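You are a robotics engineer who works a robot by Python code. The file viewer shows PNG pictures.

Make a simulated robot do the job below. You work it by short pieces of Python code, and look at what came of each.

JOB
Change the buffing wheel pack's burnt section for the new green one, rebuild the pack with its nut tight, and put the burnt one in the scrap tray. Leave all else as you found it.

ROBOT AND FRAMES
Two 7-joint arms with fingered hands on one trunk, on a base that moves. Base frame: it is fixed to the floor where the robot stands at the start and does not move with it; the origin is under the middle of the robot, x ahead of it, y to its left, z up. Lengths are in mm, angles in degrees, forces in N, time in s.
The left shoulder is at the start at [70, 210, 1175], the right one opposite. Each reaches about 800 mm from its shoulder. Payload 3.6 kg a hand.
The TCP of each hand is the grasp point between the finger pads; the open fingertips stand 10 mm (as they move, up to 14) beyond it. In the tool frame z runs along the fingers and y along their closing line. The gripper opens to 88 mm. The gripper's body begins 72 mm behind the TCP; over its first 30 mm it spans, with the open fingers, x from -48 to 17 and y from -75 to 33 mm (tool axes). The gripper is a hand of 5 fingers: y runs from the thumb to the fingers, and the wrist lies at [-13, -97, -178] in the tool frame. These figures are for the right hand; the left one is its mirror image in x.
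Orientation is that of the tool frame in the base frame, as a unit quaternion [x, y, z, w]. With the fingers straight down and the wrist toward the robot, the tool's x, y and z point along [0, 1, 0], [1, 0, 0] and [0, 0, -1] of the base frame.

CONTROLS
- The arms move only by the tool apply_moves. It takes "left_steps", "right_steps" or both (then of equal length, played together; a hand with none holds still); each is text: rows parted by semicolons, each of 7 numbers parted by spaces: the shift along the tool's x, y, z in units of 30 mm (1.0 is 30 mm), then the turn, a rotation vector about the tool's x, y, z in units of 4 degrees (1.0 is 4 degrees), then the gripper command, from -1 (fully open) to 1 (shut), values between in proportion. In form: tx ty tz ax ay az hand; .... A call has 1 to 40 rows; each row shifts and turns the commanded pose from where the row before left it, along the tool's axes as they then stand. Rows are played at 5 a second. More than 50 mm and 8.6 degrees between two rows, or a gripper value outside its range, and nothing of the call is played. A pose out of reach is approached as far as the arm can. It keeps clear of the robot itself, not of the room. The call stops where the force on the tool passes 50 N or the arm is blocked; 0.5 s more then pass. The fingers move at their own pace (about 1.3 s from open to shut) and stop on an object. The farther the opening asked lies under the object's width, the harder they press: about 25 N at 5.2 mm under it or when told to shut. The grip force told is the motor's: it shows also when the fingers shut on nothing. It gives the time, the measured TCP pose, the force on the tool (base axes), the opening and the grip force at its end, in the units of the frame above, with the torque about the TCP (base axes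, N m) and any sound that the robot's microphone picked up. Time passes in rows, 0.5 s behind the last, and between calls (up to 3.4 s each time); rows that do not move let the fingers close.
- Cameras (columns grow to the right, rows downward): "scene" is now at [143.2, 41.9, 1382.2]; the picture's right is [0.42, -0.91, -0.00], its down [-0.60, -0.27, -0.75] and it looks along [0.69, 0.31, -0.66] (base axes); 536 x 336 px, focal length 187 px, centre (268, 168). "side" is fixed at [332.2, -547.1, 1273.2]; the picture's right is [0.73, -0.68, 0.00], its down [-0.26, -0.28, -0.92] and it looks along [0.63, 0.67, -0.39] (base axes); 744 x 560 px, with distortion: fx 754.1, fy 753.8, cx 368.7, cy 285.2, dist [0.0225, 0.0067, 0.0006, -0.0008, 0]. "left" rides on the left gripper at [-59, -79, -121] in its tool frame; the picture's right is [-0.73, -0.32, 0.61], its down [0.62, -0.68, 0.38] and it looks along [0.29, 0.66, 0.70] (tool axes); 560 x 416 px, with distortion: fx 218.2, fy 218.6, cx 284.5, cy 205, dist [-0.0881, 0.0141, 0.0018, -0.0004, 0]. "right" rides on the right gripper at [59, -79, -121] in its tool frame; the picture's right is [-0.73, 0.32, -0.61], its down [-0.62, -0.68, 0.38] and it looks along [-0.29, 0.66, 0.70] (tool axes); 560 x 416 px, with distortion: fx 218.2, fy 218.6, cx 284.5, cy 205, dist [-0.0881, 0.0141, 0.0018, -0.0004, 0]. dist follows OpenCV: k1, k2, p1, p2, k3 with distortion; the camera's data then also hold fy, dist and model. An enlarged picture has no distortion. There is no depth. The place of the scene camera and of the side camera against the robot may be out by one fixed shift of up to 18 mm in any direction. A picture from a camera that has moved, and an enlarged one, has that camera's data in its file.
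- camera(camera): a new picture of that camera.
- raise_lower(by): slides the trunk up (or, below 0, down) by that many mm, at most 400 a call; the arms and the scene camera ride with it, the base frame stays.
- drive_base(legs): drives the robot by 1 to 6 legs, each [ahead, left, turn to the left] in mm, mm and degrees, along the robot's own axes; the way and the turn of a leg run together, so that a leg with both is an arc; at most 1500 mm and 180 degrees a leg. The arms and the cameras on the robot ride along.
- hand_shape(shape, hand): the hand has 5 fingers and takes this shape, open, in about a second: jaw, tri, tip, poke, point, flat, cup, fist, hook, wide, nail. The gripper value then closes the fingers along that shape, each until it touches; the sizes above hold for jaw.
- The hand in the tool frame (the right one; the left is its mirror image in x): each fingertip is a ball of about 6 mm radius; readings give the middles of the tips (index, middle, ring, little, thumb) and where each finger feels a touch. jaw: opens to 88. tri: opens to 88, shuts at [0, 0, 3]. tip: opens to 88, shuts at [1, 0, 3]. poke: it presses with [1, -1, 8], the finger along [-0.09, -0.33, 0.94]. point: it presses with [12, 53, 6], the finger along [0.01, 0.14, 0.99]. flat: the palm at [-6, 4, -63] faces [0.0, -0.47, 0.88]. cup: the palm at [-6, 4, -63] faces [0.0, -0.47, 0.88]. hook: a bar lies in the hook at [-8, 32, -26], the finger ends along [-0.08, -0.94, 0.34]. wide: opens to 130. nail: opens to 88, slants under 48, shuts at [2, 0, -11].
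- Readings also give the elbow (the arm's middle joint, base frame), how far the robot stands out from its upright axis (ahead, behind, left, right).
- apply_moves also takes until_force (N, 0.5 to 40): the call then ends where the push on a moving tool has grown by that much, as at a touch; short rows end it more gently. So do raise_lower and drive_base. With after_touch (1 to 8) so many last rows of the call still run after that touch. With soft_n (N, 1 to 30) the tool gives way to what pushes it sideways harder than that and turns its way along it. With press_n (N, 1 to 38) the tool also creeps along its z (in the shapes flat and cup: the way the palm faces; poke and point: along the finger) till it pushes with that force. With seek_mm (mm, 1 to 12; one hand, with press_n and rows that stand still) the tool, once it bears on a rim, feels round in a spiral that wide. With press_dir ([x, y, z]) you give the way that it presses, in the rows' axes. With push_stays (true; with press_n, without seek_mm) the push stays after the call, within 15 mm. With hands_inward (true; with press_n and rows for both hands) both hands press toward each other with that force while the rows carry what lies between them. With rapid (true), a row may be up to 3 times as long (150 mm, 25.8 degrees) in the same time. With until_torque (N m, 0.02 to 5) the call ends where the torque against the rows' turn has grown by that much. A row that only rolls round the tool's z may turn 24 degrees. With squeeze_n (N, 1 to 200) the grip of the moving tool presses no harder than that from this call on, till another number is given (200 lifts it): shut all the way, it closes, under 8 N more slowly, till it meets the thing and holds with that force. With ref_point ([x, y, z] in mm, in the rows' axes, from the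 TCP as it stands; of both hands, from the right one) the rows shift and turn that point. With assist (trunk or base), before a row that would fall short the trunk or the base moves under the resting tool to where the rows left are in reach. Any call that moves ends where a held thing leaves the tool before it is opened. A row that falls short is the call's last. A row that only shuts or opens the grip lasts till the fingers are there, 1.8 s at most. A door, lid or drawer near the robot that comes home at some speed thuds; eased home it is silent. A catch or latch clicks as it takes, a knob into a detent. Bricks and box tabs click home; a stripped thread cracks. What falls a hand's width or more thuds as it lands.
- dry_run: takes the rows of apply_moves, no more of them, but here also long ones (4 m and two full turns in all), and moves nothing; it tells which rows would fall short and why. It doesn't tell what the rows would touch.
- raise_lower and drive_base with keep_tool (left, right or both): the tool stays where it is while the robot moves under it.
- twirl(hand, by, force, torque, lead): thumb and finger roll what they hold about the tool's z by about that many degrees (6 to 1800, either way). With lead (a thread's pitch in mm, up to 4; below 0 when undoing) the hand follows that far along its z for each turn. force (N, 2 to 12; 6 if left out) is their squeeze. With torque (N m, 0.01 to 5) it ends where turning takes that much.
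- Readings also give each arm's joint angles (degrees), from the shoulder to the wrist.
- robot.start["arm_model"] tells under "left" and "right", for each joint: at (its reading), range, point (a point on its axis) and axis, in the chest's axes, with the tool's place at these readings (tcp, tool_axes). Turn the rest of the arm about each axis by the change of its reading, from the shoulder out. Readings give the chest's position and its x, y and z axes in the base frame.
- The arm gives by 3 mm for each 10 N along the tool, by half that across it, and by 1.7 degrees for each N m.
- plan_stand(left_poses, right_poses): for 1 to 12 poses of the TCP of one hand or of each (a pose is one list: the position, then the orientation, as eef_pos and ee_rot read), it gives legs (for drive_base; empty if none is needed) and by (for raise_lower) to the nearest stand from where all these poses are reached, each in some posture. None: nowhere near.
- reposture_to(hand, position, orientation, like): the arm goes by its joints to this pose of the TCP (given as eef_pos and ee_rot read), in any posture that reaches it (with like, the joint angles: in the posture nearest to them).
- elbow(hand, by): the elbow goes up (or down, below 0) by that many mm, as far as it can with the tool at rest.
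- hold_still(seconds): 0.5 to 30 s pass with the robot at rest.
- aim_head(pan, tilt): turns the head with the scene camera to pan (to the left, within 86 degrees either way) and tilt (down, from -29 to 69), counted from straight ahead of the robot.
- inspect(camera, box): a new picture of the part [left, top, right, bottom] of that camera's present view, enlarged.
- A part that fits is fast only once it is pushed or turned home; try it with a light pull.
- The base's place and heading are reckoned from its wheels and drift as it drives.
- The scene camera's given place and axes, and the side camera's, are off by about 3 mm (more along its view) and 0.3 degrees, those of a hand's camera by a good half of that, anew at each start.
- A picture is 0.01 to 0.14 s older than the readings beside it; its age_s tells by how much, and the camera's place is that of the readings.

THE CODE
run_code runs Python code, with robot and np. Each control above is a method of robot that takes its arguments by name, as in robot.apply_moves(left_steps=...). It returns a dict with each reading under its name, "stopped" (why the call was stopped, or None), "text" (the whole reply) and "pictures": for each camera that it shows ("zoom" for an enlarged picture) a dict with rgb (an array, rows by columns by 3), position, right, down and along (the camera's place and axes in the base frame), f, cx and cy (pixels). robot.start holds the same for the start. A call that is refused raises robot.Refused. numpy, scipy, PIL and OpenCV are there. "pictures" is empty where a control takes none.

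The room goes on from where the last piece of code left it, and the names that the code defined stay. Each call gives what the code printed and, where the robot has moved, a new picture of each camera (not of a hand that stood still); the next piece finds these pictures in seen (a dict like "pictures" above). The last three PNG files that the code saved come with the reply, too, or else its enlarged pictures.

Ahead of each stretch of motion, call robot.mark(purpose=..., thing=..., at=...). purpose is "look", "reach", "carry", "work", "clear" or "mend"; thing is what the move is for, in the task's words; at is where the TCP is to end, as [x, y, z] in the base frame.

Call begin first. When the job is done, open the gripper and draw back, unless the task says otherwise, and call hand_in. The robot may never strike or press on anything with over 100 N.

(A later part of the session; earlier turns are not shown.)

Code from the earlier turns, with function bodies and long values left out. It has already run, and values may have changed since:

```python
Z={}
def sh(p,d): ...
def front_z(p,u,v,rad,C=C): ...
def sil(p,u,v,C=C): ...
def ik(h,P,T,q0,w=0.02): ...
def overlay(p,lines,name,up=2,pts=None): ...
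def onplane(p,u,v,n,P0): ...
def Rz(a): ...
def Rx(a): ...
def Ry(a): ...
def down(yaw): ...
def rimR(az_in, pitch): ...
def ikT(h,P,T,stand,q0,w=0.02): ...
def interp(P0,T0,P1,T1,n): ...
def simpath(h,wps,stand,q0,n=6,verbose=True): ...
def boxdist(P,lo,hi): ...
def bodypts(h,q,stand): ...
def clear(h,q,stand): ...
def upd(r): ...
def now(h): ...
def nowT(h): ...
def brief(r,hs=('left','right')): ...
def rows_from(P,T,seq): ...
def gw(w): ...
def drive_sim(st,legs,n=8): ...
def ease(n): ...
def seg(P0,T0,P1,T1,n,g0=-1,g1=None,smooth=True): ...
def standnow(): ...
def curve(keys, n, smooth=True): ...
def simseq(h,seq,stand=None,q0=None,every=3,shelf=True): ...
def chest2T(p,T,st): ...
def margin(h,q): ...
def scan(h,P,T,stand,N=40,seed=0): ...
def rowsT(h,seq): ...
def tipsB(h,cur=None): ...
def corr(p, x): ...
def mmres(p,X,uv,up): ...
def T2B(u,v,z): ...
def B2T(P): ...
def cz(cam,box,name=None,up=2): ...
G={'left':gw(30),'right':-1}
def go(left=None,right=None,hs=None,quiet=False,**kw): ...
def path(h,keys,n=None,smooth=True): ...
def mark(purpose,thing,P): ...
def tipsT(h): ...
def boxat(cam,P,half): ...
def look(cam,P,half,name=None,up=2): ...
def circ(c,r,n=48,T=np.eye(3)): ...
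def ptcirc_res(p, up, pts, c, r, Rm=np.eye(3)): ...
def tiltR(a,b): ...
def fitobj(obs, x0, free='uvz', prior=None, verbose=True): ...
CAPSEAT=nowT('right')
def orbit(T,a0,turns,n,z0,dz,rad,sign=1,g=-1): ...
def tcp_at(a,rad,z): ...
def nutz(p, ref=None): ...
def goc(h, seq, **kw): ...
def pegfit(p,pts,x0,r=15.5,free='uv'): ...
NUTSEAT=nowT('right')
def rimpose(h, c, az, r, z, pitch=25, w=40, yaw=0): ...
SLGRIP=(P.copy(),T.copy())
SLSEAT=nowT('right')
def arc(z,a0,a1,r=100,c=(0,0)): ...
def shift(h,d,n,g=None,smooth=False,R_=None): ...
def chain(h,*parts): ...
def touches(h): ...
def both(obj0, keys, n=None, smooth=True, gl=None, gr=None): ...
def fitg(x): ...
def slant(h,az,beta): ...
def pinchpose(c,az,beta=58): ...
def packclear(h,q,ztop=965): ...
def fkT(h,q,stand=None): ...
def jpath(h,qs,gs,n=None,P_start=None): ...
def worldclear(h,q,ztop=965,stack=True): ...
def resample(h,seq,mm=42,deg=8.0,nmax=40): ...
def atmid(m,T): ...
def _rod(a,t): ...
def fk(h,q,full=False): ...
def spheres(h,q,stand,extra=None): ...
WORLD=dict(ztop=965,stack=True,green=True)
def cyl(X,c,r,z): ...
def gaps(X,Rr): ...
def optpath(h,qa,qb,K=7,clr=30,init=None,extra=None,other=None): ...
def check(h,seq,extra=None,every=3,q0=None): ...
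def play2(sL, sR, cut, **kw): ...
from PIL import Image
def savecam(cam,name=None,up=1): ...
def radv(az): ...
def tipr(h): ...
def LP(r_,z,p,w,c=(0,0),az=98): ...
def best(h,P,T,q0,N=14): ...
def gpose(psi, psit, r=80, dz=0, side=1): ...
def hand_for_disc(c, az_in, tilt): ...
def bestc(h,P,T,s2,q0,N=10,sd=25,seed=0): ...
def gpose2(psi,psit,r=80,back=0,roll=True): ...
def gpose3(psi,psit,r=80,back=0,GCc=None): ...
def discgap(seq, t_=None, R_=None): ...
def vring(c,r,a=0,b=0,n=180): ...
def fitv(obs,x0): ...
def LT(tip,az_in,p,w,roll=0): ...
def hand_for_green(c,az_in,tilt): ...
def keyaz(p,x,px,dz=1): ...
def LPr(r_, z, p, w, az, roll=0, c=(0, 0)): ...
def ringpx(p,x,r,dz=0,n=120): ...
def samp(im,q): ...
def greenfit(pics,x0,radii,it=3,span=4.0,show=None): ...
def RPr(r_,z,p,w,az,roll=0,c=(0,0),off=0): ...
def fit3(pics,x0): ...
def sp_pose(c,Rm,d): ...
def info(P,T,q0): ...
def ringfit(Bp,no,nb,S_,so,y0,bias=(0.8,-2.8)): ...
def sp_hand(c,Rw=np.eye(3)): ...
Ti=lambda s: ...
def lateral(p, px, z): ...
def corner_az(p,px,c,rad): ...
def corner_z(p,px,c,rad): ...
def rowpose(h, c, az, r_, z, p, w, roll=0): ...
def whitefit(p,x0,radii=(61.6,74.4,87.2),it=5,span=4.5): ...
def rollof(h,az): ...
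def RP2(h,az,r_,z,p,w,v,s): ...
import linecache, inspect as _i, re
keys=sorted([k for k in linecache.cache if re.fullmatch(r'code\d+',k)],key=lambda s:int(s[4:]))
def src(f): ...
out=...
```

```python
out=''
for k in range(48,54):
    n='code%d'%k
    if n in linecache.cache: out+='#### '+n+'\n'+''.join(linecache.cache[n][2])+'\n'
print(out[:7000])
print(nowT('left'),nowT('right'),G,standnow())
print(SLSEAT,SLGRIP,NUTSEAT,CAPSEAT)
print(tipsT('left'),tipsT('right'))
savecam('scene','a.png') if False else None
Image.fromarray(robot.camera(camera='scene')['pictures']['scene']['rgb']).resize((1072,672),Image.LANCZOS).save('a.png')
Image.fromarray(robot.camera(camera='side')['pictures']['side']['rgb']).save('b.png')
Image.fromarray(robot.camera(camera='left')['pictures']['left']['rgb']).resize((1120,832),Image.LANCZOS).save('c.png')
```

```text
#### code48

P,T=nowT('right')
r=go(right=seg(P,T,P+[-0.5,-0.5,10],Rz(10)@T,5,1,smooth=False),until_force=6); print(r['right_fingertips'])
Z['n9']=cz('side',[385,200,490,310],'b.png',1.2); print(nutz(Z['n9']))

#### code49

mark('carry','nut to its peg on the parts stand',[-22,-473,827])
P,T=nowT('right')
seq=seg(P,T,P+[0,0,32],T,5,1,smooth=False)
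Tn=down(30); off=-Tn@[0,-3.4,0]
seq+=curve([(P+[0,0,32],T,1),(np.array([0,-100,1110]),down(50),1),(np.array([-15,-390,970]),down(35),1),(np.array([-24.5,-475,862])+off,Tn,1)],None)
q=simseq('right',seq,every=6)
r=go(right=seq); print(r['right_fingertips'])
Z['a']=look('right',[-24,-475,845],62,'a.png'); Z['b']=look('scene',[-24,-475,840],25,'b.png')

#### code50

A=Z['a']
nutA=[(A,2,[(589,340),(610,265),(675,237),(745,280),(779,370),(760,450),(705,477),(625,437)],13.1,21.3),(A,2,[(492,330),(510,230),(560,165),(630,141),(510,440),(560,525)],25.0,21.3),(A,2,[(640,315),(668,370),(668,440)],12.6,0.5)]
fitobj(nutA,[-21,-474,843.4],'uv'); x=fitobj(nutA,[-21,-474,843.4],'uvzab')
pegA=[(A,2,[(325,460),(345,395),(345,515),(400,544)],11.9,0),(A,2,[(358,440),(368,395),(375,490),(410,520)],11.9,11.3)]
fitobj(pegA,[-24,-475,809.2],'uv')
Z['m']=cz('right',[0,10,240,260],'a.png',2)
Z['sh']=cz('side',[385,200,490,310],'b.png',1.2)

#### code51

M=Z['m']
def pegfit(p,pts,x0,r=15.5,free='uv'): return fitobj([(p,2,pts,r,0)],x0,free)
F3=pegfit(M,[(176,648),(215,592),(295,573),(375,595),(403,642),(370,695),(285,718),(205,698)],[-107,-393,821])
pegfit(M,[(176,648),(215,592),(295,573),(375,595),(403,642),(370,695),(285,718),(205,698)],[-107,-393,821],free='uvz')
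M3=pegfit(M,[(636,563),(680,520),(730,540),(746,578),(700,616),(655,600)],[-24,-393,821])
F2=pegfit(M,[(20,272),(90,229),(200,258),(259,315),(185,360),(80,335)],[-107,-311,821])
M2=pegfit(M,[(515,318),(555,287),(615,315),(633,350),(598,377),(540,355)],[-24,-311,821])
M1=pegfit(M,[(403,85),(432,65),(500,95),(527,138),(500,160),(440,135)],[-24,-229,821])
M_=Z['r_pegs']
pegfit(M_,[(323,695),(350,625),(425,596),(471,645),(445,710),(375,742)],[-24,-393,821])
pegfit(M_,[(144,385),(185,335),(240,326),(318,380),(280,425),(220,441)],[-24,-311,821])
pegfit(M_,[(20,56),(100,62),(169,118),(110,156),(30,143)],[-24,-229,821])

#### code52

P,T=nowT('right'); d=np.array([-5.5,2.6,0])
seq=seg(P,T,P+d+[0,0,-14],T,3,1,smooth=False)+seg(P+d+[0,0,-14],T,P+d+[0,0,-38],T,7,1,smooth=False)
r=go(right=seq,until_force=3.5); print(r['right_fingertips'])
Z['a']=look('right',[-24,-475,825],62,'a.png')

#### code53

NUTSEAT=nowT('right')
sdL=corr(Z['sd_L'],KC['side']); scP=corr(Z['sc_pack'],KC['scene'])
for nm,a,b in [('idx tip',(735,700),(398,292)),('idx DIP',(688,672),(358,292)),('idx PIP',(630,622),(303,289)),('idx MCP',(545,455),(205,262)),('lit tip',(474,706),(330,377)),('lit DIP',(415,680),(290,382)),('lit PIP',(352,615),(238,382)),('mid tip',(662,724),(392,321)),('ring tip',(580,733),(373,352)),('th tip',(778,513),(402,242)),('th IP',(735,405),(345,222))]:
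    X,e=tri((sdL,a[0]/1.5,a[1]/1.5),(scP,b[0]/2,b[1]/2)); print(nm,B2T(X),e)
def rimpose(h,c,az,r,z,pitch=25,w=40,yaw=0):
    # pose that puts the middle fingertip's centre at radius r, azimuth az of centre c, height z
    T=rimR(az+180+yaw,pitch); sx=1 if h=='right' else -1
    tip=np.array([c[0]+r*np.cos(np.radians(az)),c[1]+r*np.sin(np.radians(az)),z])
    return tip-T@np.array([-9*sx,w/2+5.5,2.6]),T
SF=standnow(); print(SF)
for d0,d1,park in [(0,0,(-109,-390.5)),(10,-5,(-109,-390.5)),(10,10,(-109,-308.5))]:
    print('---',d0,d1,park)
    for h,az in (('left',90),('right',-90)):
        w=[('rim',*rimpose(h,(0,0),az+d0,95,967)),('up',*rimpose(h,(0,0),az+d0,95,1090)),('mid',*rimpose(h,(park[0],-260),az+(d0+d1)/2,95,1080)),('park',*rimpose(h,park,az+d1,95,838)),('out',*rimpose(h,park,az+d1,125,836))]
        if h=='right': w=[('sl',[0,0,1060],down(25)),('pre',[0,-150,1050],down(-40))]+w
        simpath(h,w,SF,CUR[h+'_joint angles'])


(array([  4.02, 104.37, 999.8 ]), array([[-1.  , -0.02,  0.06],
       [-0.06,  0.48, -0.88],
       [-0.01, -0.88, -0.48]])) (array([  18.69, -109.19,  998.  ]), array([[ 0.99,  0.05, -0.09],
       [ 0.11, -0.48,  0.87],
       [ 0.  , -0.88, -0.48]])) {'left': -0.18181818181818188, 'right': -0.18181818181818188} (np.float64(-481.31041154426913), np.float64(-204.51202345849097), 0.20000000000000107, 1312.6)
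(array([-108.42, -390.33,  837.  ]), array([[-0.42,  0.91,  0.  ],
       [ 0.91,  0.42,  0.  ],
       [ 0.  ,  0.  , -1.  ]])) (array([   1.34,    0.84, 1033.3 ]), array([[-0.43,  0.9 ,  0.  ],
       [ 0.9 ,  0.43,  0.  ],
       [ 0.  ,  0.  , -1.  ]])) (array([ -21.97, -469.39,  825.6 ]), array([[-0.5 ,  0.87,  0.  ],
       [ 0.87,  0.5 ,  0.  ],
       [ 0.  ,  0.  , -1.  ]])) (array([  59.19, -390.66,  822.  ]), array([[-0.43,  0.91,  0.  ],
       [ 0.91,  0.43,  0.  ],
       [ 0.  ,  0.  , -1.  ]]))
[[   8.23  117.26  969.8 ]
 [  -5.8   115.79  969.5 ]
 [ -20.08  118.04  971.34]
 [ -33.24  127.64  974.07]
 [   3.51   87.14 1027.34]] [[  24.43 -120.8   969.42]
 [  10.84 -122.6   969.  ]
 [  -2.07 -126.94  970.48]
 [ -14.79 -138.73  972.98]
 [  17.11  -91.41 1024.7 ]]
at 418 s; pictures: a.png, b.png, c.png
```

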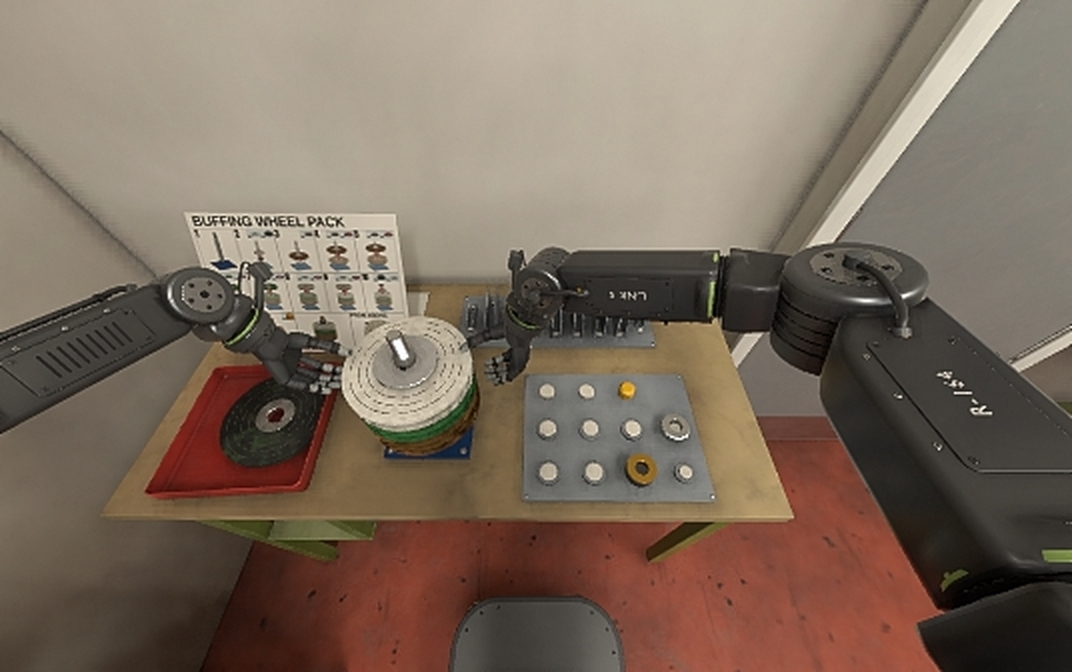

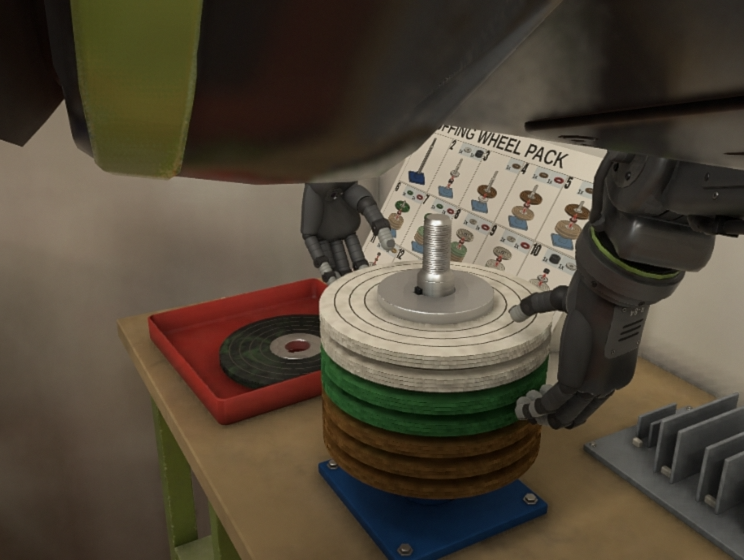

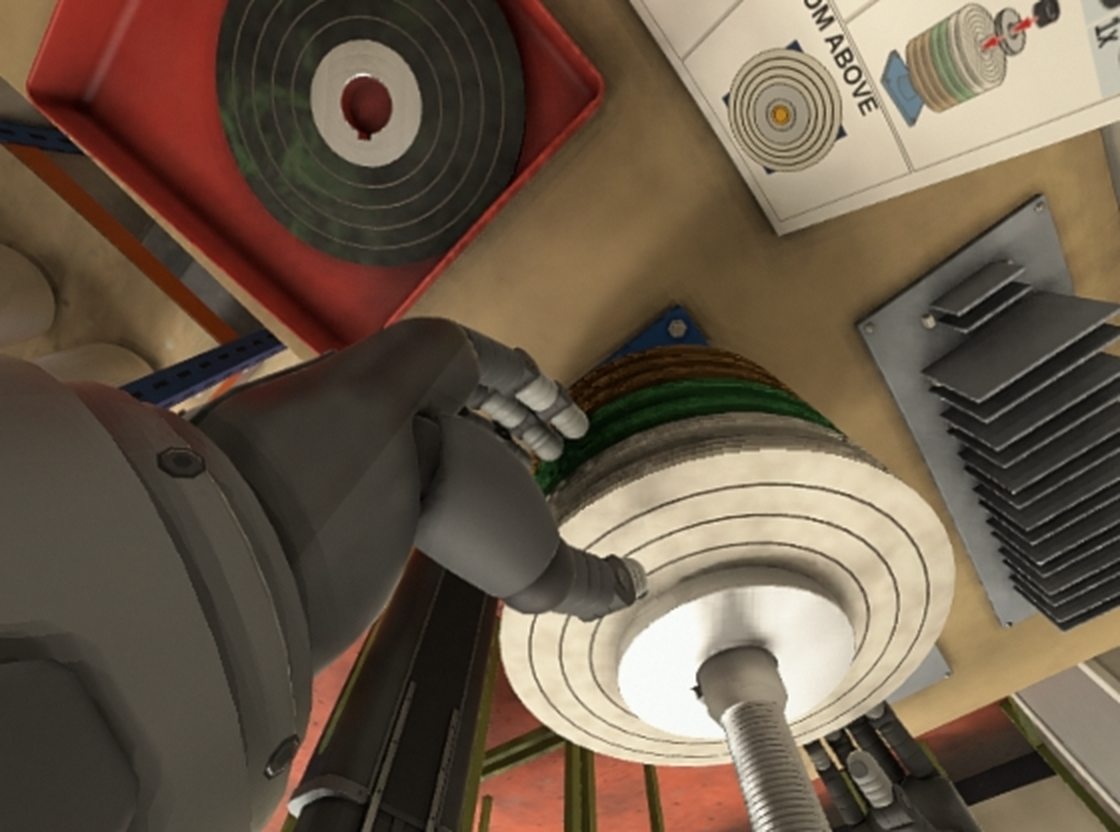

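```python
WORLD.update(ztop=1015,stack=False,green=False)
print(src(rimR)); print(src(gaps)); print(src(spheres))
PL0,TL0=nowT('left'); PR0,TR0=nowT('right')
CAMR=np.array([[-0.73,-0.32,0.61],[0.62,-0.68,0.38],[0.29,0.66,0.70]])
def leftpix(P,T,X):
    c=np.array(P)+T@[-59,-79,-121]; d=CAMR@(T.T@(np.array(X)-c)); return np.round([284.5+218*d[0]/d[2],205+218*d[1]/d[2]]),np.round(c)
for P,T in [((4,165,1005),TL0),((10,170,990),rimR(-90,15)),((10,170,1000),rimR(-90,10)),((20,175,1010),rimR(-90,5))]:
    print(P,[leftpix(P,T,(0,0,z)) for z in (1014,1080,1110)])
    check('left',path('left',[(P,T,gw(60))]),every=50)
```

```text
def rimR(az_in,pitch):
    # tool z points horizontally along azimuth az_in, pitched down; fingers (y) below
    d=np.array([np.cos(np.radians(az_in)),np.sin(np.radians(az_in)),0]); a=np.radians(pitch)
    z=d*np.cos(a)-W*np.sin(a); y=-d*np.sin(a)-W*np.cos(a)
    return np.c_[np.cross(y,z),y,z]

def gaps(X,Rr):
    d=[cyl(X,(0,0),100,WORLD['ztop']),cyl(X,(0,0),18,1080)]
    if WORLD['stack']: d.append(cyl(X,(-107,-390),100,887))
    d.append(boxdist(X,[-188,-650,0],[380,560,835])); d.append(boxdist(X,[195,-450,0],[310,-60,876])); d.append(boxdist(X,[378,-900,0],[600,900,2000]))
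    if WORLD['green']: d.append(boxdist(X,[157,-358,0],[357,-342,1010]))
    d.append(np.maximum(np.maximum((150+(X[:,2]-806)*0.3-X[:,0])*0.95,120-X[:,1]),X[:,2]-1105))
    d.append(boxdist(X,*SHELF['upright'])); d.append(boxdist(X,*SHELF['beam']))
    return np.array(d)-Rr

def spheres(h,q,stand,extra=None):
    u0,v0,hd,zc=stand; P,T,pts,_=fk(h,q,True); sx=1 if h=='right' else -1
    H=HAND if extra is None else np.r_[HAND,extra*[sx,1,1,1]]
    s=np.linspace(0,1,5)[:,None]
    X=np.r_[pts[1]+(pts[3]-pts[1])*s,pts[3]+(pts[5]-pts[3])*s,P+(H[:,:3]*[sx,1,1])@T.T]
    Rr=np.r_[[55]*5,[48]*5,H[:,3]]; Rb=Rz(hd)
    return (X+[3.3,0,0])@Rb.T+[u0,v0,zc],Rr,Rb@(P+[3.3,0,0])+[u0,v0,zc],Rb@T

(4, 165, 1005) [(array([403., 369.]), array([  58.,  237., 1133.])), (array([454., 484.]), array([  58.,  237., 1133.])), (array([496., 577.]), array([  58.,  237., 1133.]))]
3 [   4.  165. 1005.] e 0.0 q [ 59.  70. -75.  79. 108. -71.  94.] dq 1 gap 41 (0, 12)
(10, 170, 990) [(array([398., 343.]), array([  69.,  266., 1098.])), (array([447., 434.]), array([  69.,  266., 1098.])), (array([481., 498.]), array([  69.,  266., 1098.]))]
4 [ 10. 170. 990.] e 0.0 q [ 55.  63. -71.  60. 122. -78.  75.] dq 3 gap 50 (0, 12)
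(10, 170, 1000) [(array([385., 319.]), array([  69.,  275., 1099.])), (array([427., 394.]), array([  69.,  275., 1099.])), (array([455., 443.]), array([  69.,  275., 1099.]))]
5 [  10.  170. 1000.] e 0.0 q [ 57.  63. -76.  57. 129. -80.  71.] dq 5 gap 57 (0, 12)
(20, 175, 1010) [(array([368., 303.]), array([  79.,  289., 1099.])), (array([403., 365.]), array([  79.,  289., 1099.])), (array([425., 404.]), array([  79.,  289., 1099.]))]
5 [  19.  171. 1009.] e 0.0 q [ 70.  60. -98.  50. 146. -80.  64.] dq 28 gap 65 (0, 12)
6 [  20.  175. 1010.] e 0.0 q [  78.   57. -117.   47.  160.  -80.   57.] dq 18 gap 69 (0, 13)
at 418 s; pictures: none, as the robot has not moved
```

```python
Ts=SLSEAT[1]
sR=path('right',[([14,-150,1000],TR0,gw(54)),([-40,-275,985],Rx(35)@down(-35),gw(66)),([-80,-355,930],Rx(13)@down(12),gw(80)),([-108.4,-390.5,880],down(25),-1)])
sL=path('left',[([8,150,1006],rimR(-88,20),gw(60)),([10,172,1014],rimR(-90,12),-1)],n=10)
print(len(sR)); check('right',sR,every=2); check('left',sL,every=3)
sLp=sL+[sL[-1]]*(len(sR)-len(sL))
print(robot.dry_run(left_steps=rowsT('left',sLp),right_steps=rowsT('right',sR))['text'])
Z['a']=look('scene',[-108,-390,835],32,'a.png')
```

```text
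26
1 [  16. -134.  999.] e 0.0 q [  80.   19. -103.   85.  -84.   53.  -35.] dq 3 gap 14 (0, 12)
3 [   8. -174. 1000.] e 0.0 q [  83.   26. -105.   93.  -90.   52.  -35.] dq 4 gap 45 (0, 12)
5 [  -3. -205.  998.] e 0.0 q [  85.   31. -109.  102. -101.   51.  -34.] dq 5 gap 73 (0, 12)
7 [ -15. -229.  995.] e 0.0 q [  87.   34. -113.  110. -114.   52.  -33.] dq 6 gap 99 (0, 12)
9 [ -26. -250.  991.] e 0.0 q [  88.   38. -116.  117. -128.   54.  -31.] dq 6 gap 115 (2, 14)
11 [ -38. -270.  986.] e 0.0 q [  87.   41. -119.  123. -142.   57.  -31.] dq 7 gap 116 (2, 14)
13 [ -47. -290.  980.] e 0.0 q [  88.   44. -123.  126. -150.   56.  -37.] dq 3 gap 115 (2, 14)
15 [ -55. -308.  971.] e 0.0 q [  89.   46. -128.  127. -157.   53.  -45.] dq 3 gap 110 (2, 14)
17 [ -63. -324.  958.] e 0.0 q [  82.   53. -122.  127. -163.   52.  -60.] dq 11 gap 102 (2, 14)
19 [ -72. -342.  942.] e 0.0 q [  46.   60.  -85.  127. -163.   52.  -94.] dq 18 gap 92 (2, 14)
21 [ -85. -362.  922.] e 0.0 q [  26.   61.  -67.  126. -163.   49. -115.] dq 7 gap 74 (2, 12)
23 [-102. -383.  892.] e 0.0 q [  12.   59.  -55.  124. -163.   49. -132.] dq 9 gap 45 (2, 12)
25 [-108. -390.  880.] e 0.0 q [   6.   57.  -48.  123. -163.   49. -140.] dq 2 gap 34 (2, 13)
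2 [   6.  128. 1002.] e 0.0 q [ 58.  69. -74.  82. 110. -69.  96.] dq 4 gap 17 (0, 12)
5 [   9.  157. 1008.] e 0.0 q [ 56.  67. -72.  70. 119. -75.  83.] dq 3 gap 44 (0, 12)
8 [  10.  171. 1014.] e 0.0 q [ 57.  65. -73.  61. 125. -80.  75.] dq 2 gap 63 (0, 12)
9 [  10.  172. 1014.] e 0.0 q [ 59.  65. -75.  60. 127. -80.  74.] dq 2 gap 64 (0, 12)
every row is in reach
left fingertips at the last pose, as now bent (base frame): [[843.0, 23.0, 983.0], [829.0, 25.0, 983.0], [817.0, 32.0, 984.0], [806.0, 45.0, 984.0], [835.0, 12.0, 1046.0]]
right fingertips at the last pose, as now bent (base frame): [[617.0, -486.0, 877.0], [620.0, -501.0, 877.0], [624.0, -514.0, 880.0], [628.0, -526.0, 891.0], [556.0, -503.0, 878.0]]
at 418 s; pictures: scene, side, a.png
```

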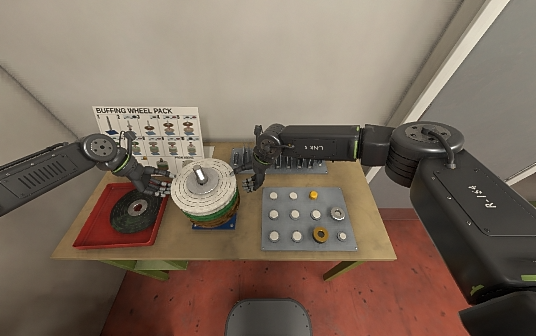

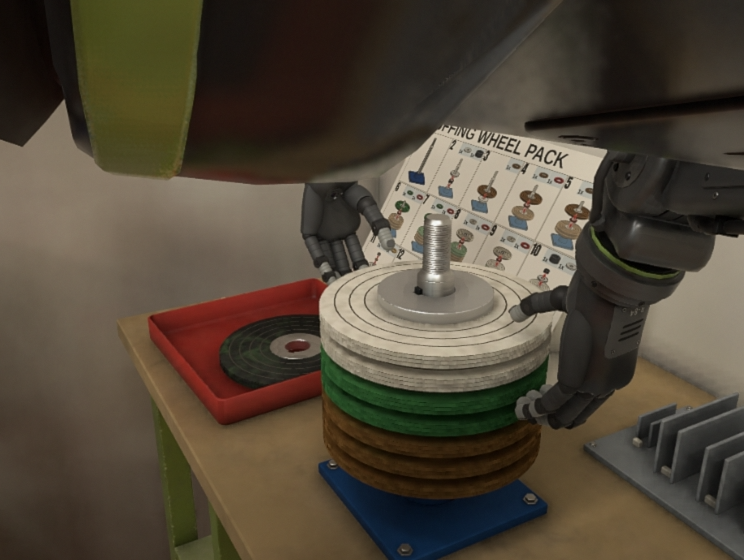

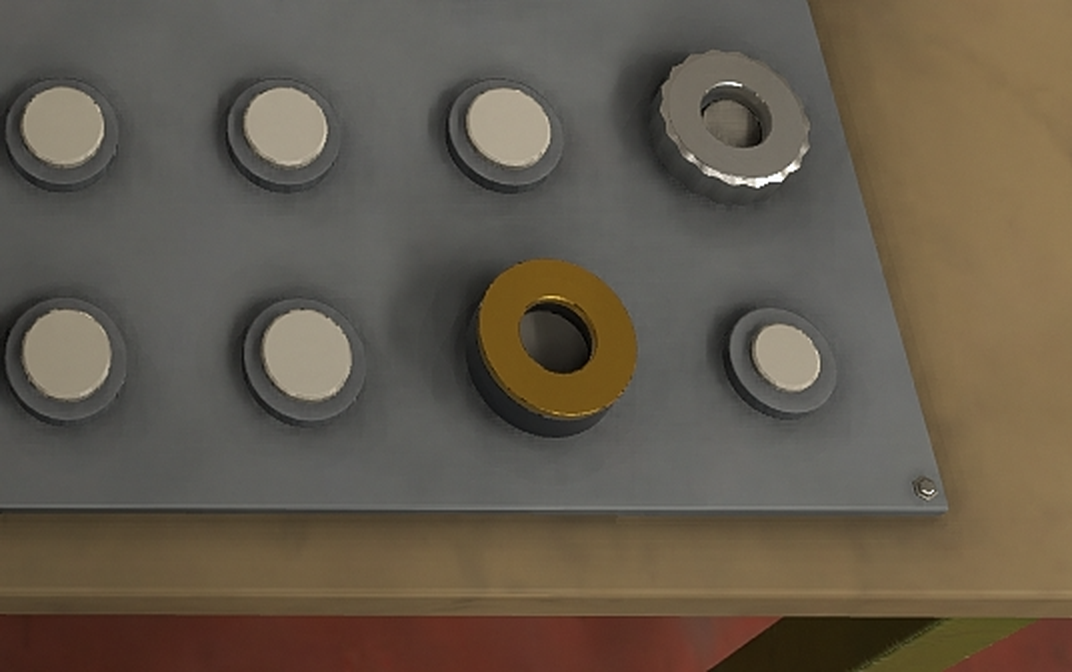

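```python
mark('reach','sleeve with its brass washer',[-108.4,-390.3,837])
r=go(left=sL,right=sR)
if not r['stopped']:
    r=upd(robot.hand_shape(shape='tri',hand='right')); G['right']=-1
print(tipsT('right'),nowT('right'),standnow())
Z['a']=look('right',[-108,-390,835],62,'a.png')
```

```text
t 424.2 stopped: None
left T [  11.3  172.7 1015. ] z [-0.01 -0.98 -0.22] y [-0.01  0.22 -0.98] F [ 0.34  0.7  -0.6 ] M [ 0.    0.   -0.02] w 80.6 gf 0.0
   q [60.4, 65.6, -75.6, 61.8, 126.4, -80.6, 75.4] elb [-276.  272. 1237.]
right T [-108.3 -390.6  880.1] z [ 0.  0. -1.] y [0.91 0.42 0.  ] F [ 0.22 -0.05 -0.4 ] M [0.02 0.   0.  ] w 81.4 gf 0.0
   q [10.7, 59.7, -54.0, 124.4, -164.2, 48.9, -135.7] elb [-361. -668. 1136.]
  > left joints allow a turn about the tool's z of: [110.0, 0.0]
  > right joints allow a turn about the tool's z of: [0.0, -30.0]
[[ -67.39 -362.15  876.62]
 [ -60.99 -374.5   876.61]
 [-105.43 -411.52  922.75]
 [-101.09 -420.65  926.04]
 [-153.58 -410.91  878.98]] (array([-108.54, -389.43,  879.9 ]), array([[-0.42,  0.91,  0.  ],
       [ 0.91,  0.42,  0.  ],
       [ 0.  ,  0.  , -1.  ]])) (np.float64(-481.31041154426913), np.float64(-204.51202345849097), 0.20000000000000107, 1304.2)
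at 425 s; pictures: scene, right, left, side, a.png
```

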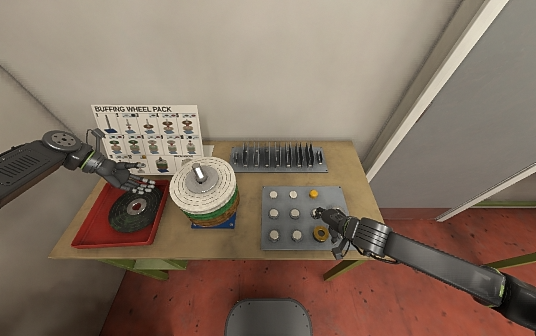

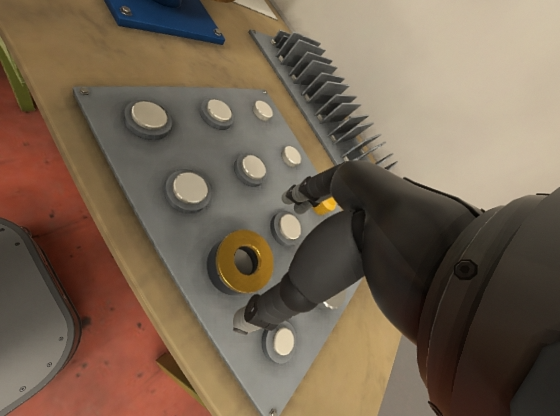

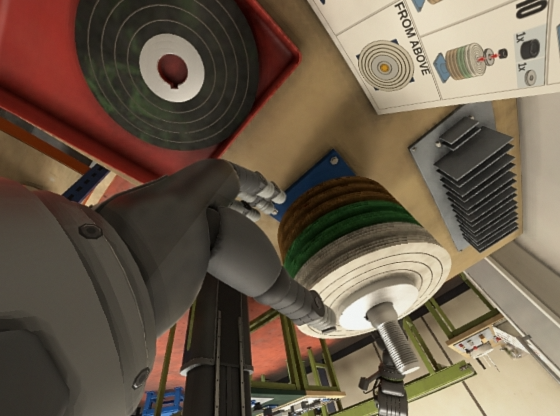

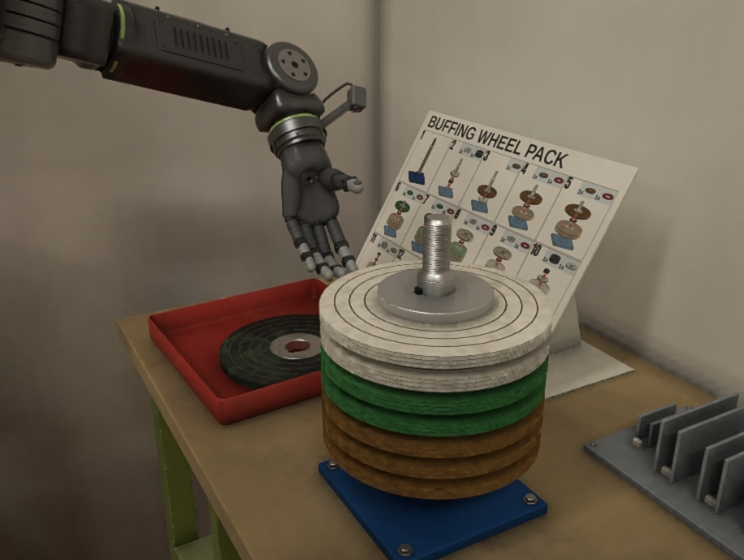

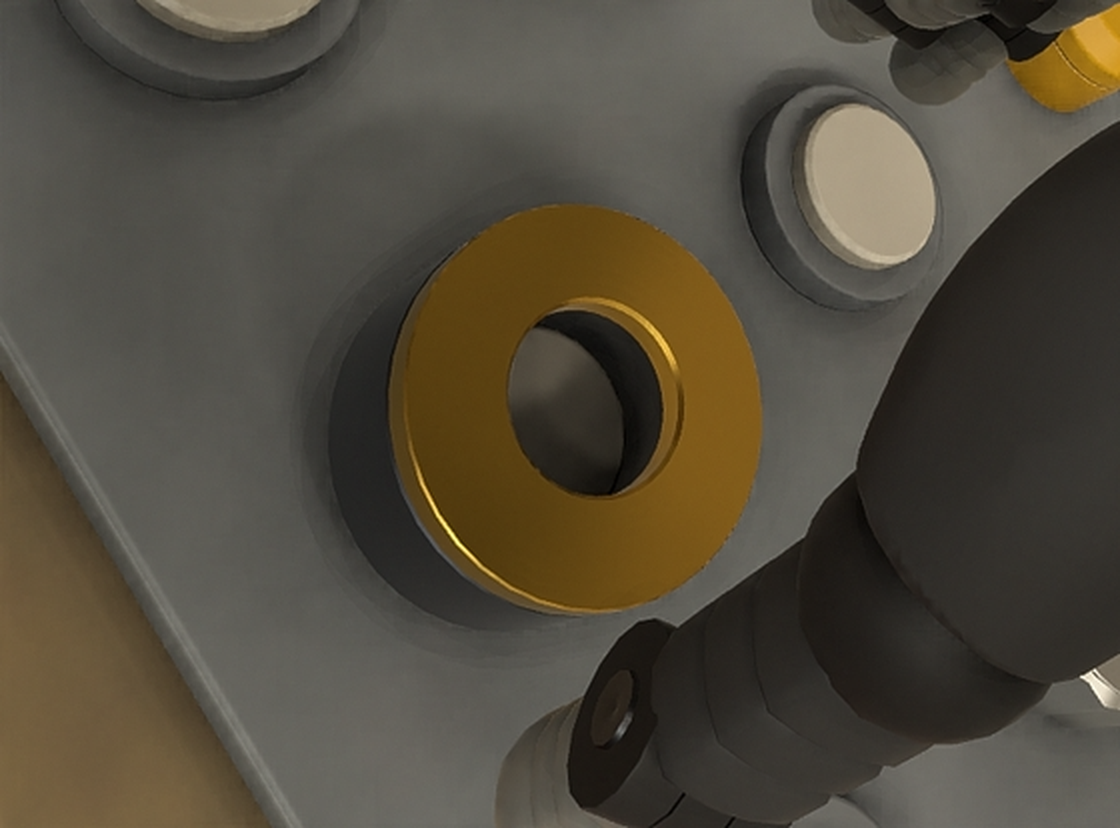

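```python
A=Z['a']
wa=[(A,2,[(404,380),(420,305),(470,240),(570,205),(670,240),(735,320),(762,430),(735,540),(680,592),(440,515),(520,595)],25.5,25)]
fitobj(wa,[-108,-390,817.4],'uv'); fitobj(wa,[-108,-390,817.4],'uvz')
sl=[(A,2,[(329,450),(340,380),(350,525),(400,590),(450,619)],26,0)]
fitobj(sl,[-108,-390,817.4],'uv'); fitobj(sl+wa,[-108,-390,817.4],'uvzab')
```

```text
fit [-109.55 -390.43  817.4     0.      0.  ] rms 0.53
fit [-110.93 -390.13  820.01    0.      0.  ] rms 0.36
fit [-108.6  -390.21  817.4     0.      0.  ] rms 0.15
fit [-108.71 -390.69  817.83   -0.99   -1.86] rms 0.46
at 425 s; pictures: none, as the robot has not moved
```

```python
Ts=down(25); Pg=np.array([-108.4,-390.4,837.0])
seq=path('right',[(Pg+[0,0,20],Ts,gw(74)),(Pg,Ts,gw(68))],n=6)
r=go(right=seq); print(tipsT('right')[[0,1,4]])
P,T=nowT('right'); print(P-Pg)
```

```text
t 429.0 stopped: None
right T [-108.2 -390.4  836.6] z [-0.   -0.01 -1.  ] y [ 0.91  0.42 -0.  ] F [ 0.41 -0.41  0.5 ] M [-0.02 -0.03  0.  ] w 66.2 gf 0.1
   q [-3.0, 49.0, -39.5, 116.9, -164.3, 46.8, -150.1] elb [-400. -637. 1087.]
  > right joints allow a turn about the tool's z of: [0.0, -20.0]
[[ -74.45 -366.72  832.32]
 [ -69.   -381.49  833.71]
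 [-144.87 -407.6   834.54]]
[ 0.2   0.02 -0.4 ]
at 429 s; pictures: scene, right, side
```

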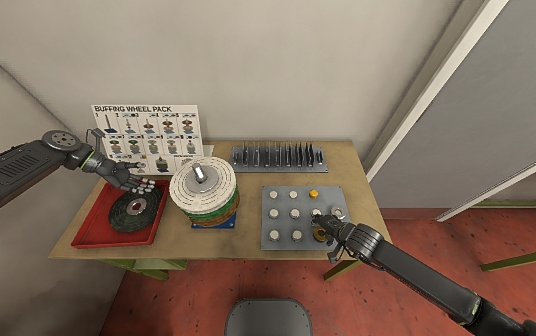

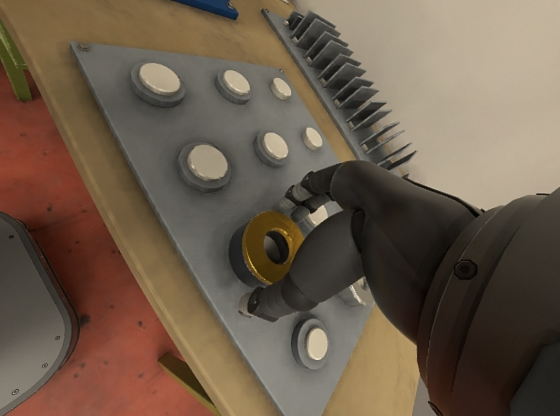

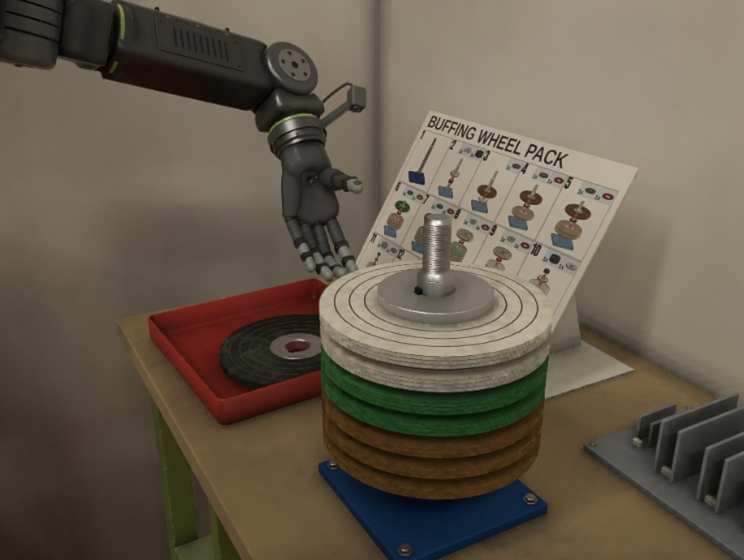

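```python
P,T=nowT('right'); P1=np.array([-108.4,-390.3,836.6])
r=go(right=[(P1,Ts,gw(60)),(P1,Ts,1.0)],squeeze_n=15); print(r['right_fingertips'],r.get('right_touch'))
SG2=nowT('right')
Z['a']=look('right',[-108,-390,830],62,'a.png')
seq=path('right',[(P1+[0,0,22],Ts,1),([-85,-340,975],Ts,1),([-12,-110,1112],Ts,1),([0.8,-8,1113],Ts,1),([1.0,0.6,1108],Ts,1)])
print(len(seq)); check('right',seq,extra=np.array([[0,0,7,29]]),every=2)
print(robot.dry_run(right_steps=rowsT('right',seq))['text'])
```

```text
t 432.6 stopped: None
right T [-108.5 -390.1  836.4] z [ 0.  0. -1.] y [0.91 0.42 0.  ] F [ 0.6  -0.37 -0.4 ] M [0.   0.   0.06] w 45.0 gf 15.2
   q [-3.1, 49.1, -39.4, 116.9, -164.0, 46.4, -150.0] elb [-400. -634. 1086.]
  > right_touch: [[5.7, 24.5, 2.5], [-6.7, 25.2, 2.2], -, -, [0.1, -26.1, 2.3]]
  > right joints allow a turn about the tool's z of: [0.0, -20.0]
[[6.9, 29.7, 3.0], [-7.9, 27.6, 2.3], [-21.5, -6.7, -48.9], [-30.3, -7.2, -53.6], [-0.1, -29.1, 2.9]] [[5.7, 24.5, 2.5], [-6.7, 25.2, 2.2], None, None, [0.1, -26.1, 2.3]]
19
1 [-108. -390.  859.] e 0.0 q [  -3.   51.  -38.  121. -162.   50. -150.] dq 3 gap -11 (2, 22)
3 [-100. -374.  920.] e 0.0 q [   2.   51.  -36.  130. -157.   61. -149.] dq 7 gap 48 (2, 22)
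5 [ -85. -339.  976.] e 0.0 q [  12.   45.  -38.  134. -154.   76. -148.] dq 7 gap 105 (2, 22)
7 [ -67. -296. 1022.] e 0.0 q [  42.   46.  -61.  134. -148.   80. -130.] dq 19 gap 151 (2, 22)
9 [ -47. -240. 1065.] e 0.0 q [  69.   38.  -81.  128. -139.   80. -116.] dq 11 gap 118 (0, 13)
11 [ -28. -178. 1098.] e 0.0 q [  81.   26.  -86.  119. -132.   80. -110.] dq 6 gap 80 (0, 22)
13 [ -13. -114. 1112.] e 0.0 q [  84.   14.  -87.  107. -130.   80. -110.] dq 6 gap 62 (0, 22)
15 [  -2.  -44. 1113.] e 0.0 q [  84.    1.  -87.   92. -130.   79. -111.] dq 7 gap 7 (1, 22)
17 [   1.   -3. 1111.] e 0.0 q [  84.   -7.  -87.   82. -130.   77. -112.] dq 3 gap -4 (1, 22)
18 [   1.    1. 1108.] e 0.0 q [  84.   -8.  -88.   82. -130.   77. -112.] dq 0 gap -8 (1, 22)
every row is in reach
right fingertips at the last pose, as now bent (base frame): [[813.0, -134.0, 1107.0], [816.0, -148.0, 1107.0], [786.0, -168.0, 1165.0], [788.0, -177.0, 1169.0], [757.0, -152.0, 1107.0]]
at 435 s; pictures: scene, right, side, a.png
```

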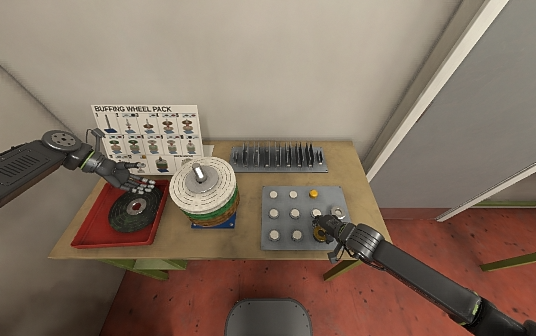

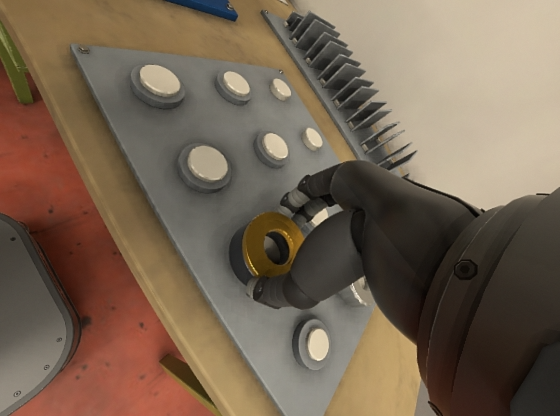

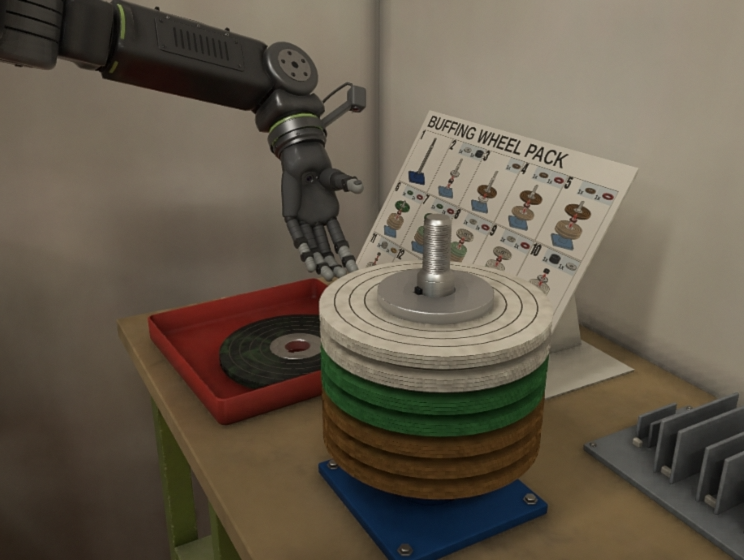

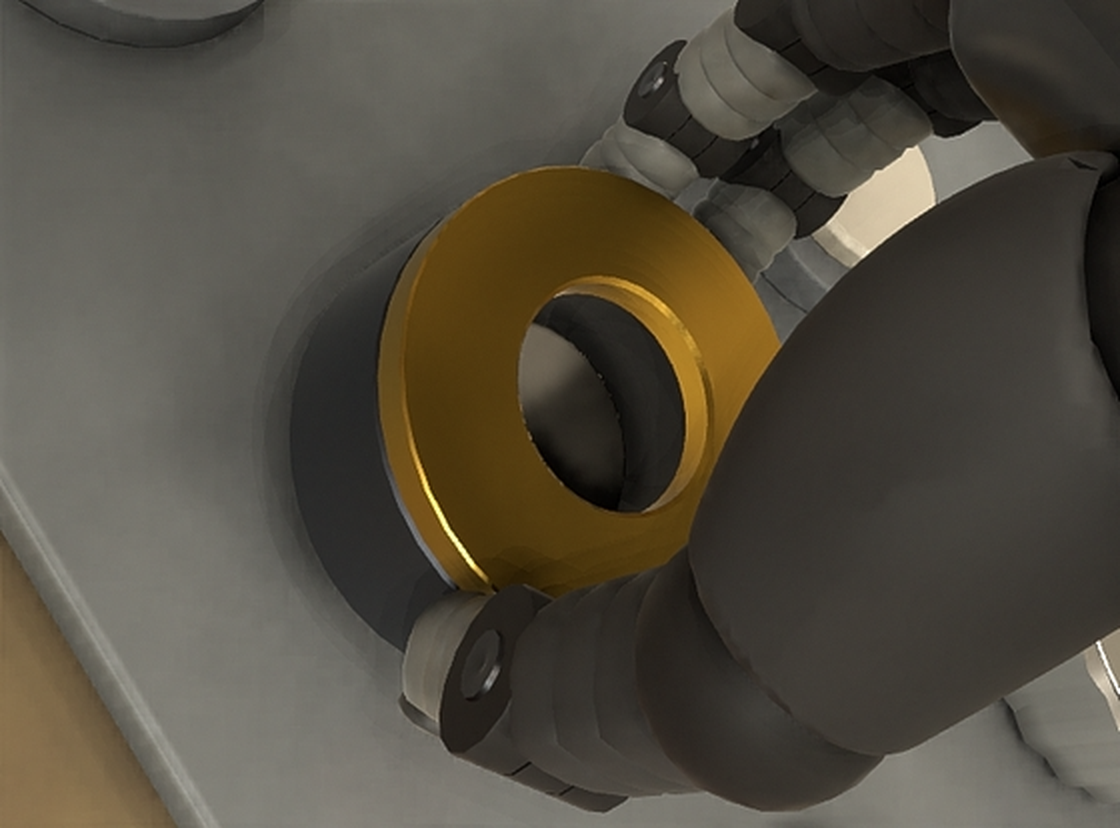

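```python
mark('carry','sleeve and washer back onto the spindle',[1,0.6,1033.3])
seq=path('right',[(P1+[0,0,22],Ts,1),([-85,-340,975],Ts,1),([-12,-110,1112],Ts,1),([0.8,-8,1113],Ts,1),([1.0,0.6,1108],Ts,1)],n=24)
r=go(right=seq); print(r['right_fingertips'],r.get('right_touch'))
Z['a']=look('right',[0,0,1100],62,'a.png'); Z['b']=look('left',[0,0,1085],40,'b.png'); Z['c']=cz('side',[375,150,500,300],'c.png',1.5)
```

```text
t 440.6 stopped: None
right T [   1.3   -0.1 1110.3] z [ 0.  0. -1.] y [0.91 0.42 0.  ] F [ 0.17  0.56 -1.9 ] M [ 0.02 -0.05  0.03] w 41.3 gf 15.3
   q [93.4, -7.9, -96.6, 82.8, -121.6, 70.0, -105.9] elb [-112. -345. 1320.]
  > right_touch: [[6.8, 24.5, 3.1], [-6.5, 23.7, 3.2], -, -, [0.3, -24.6, 2.2]]
  > right joints allow a turn about the tool's z of: [30.0, -40.0]
[[8.8, 27.6, 3.7], [-7.9, 27.6, 2.3], [-21.4, -3.5, -55.0], [-30.2, -5.4, -58.9], [-0.4, -28.4, 2.2]] [[6.8, 24.5, 3.1], [-6.5, 23.7, 3.2], None, None, [0.3, -24.6, 2.2]]
at 442 s; pictures: scene, right, side, a.png, b.png, c.png
```

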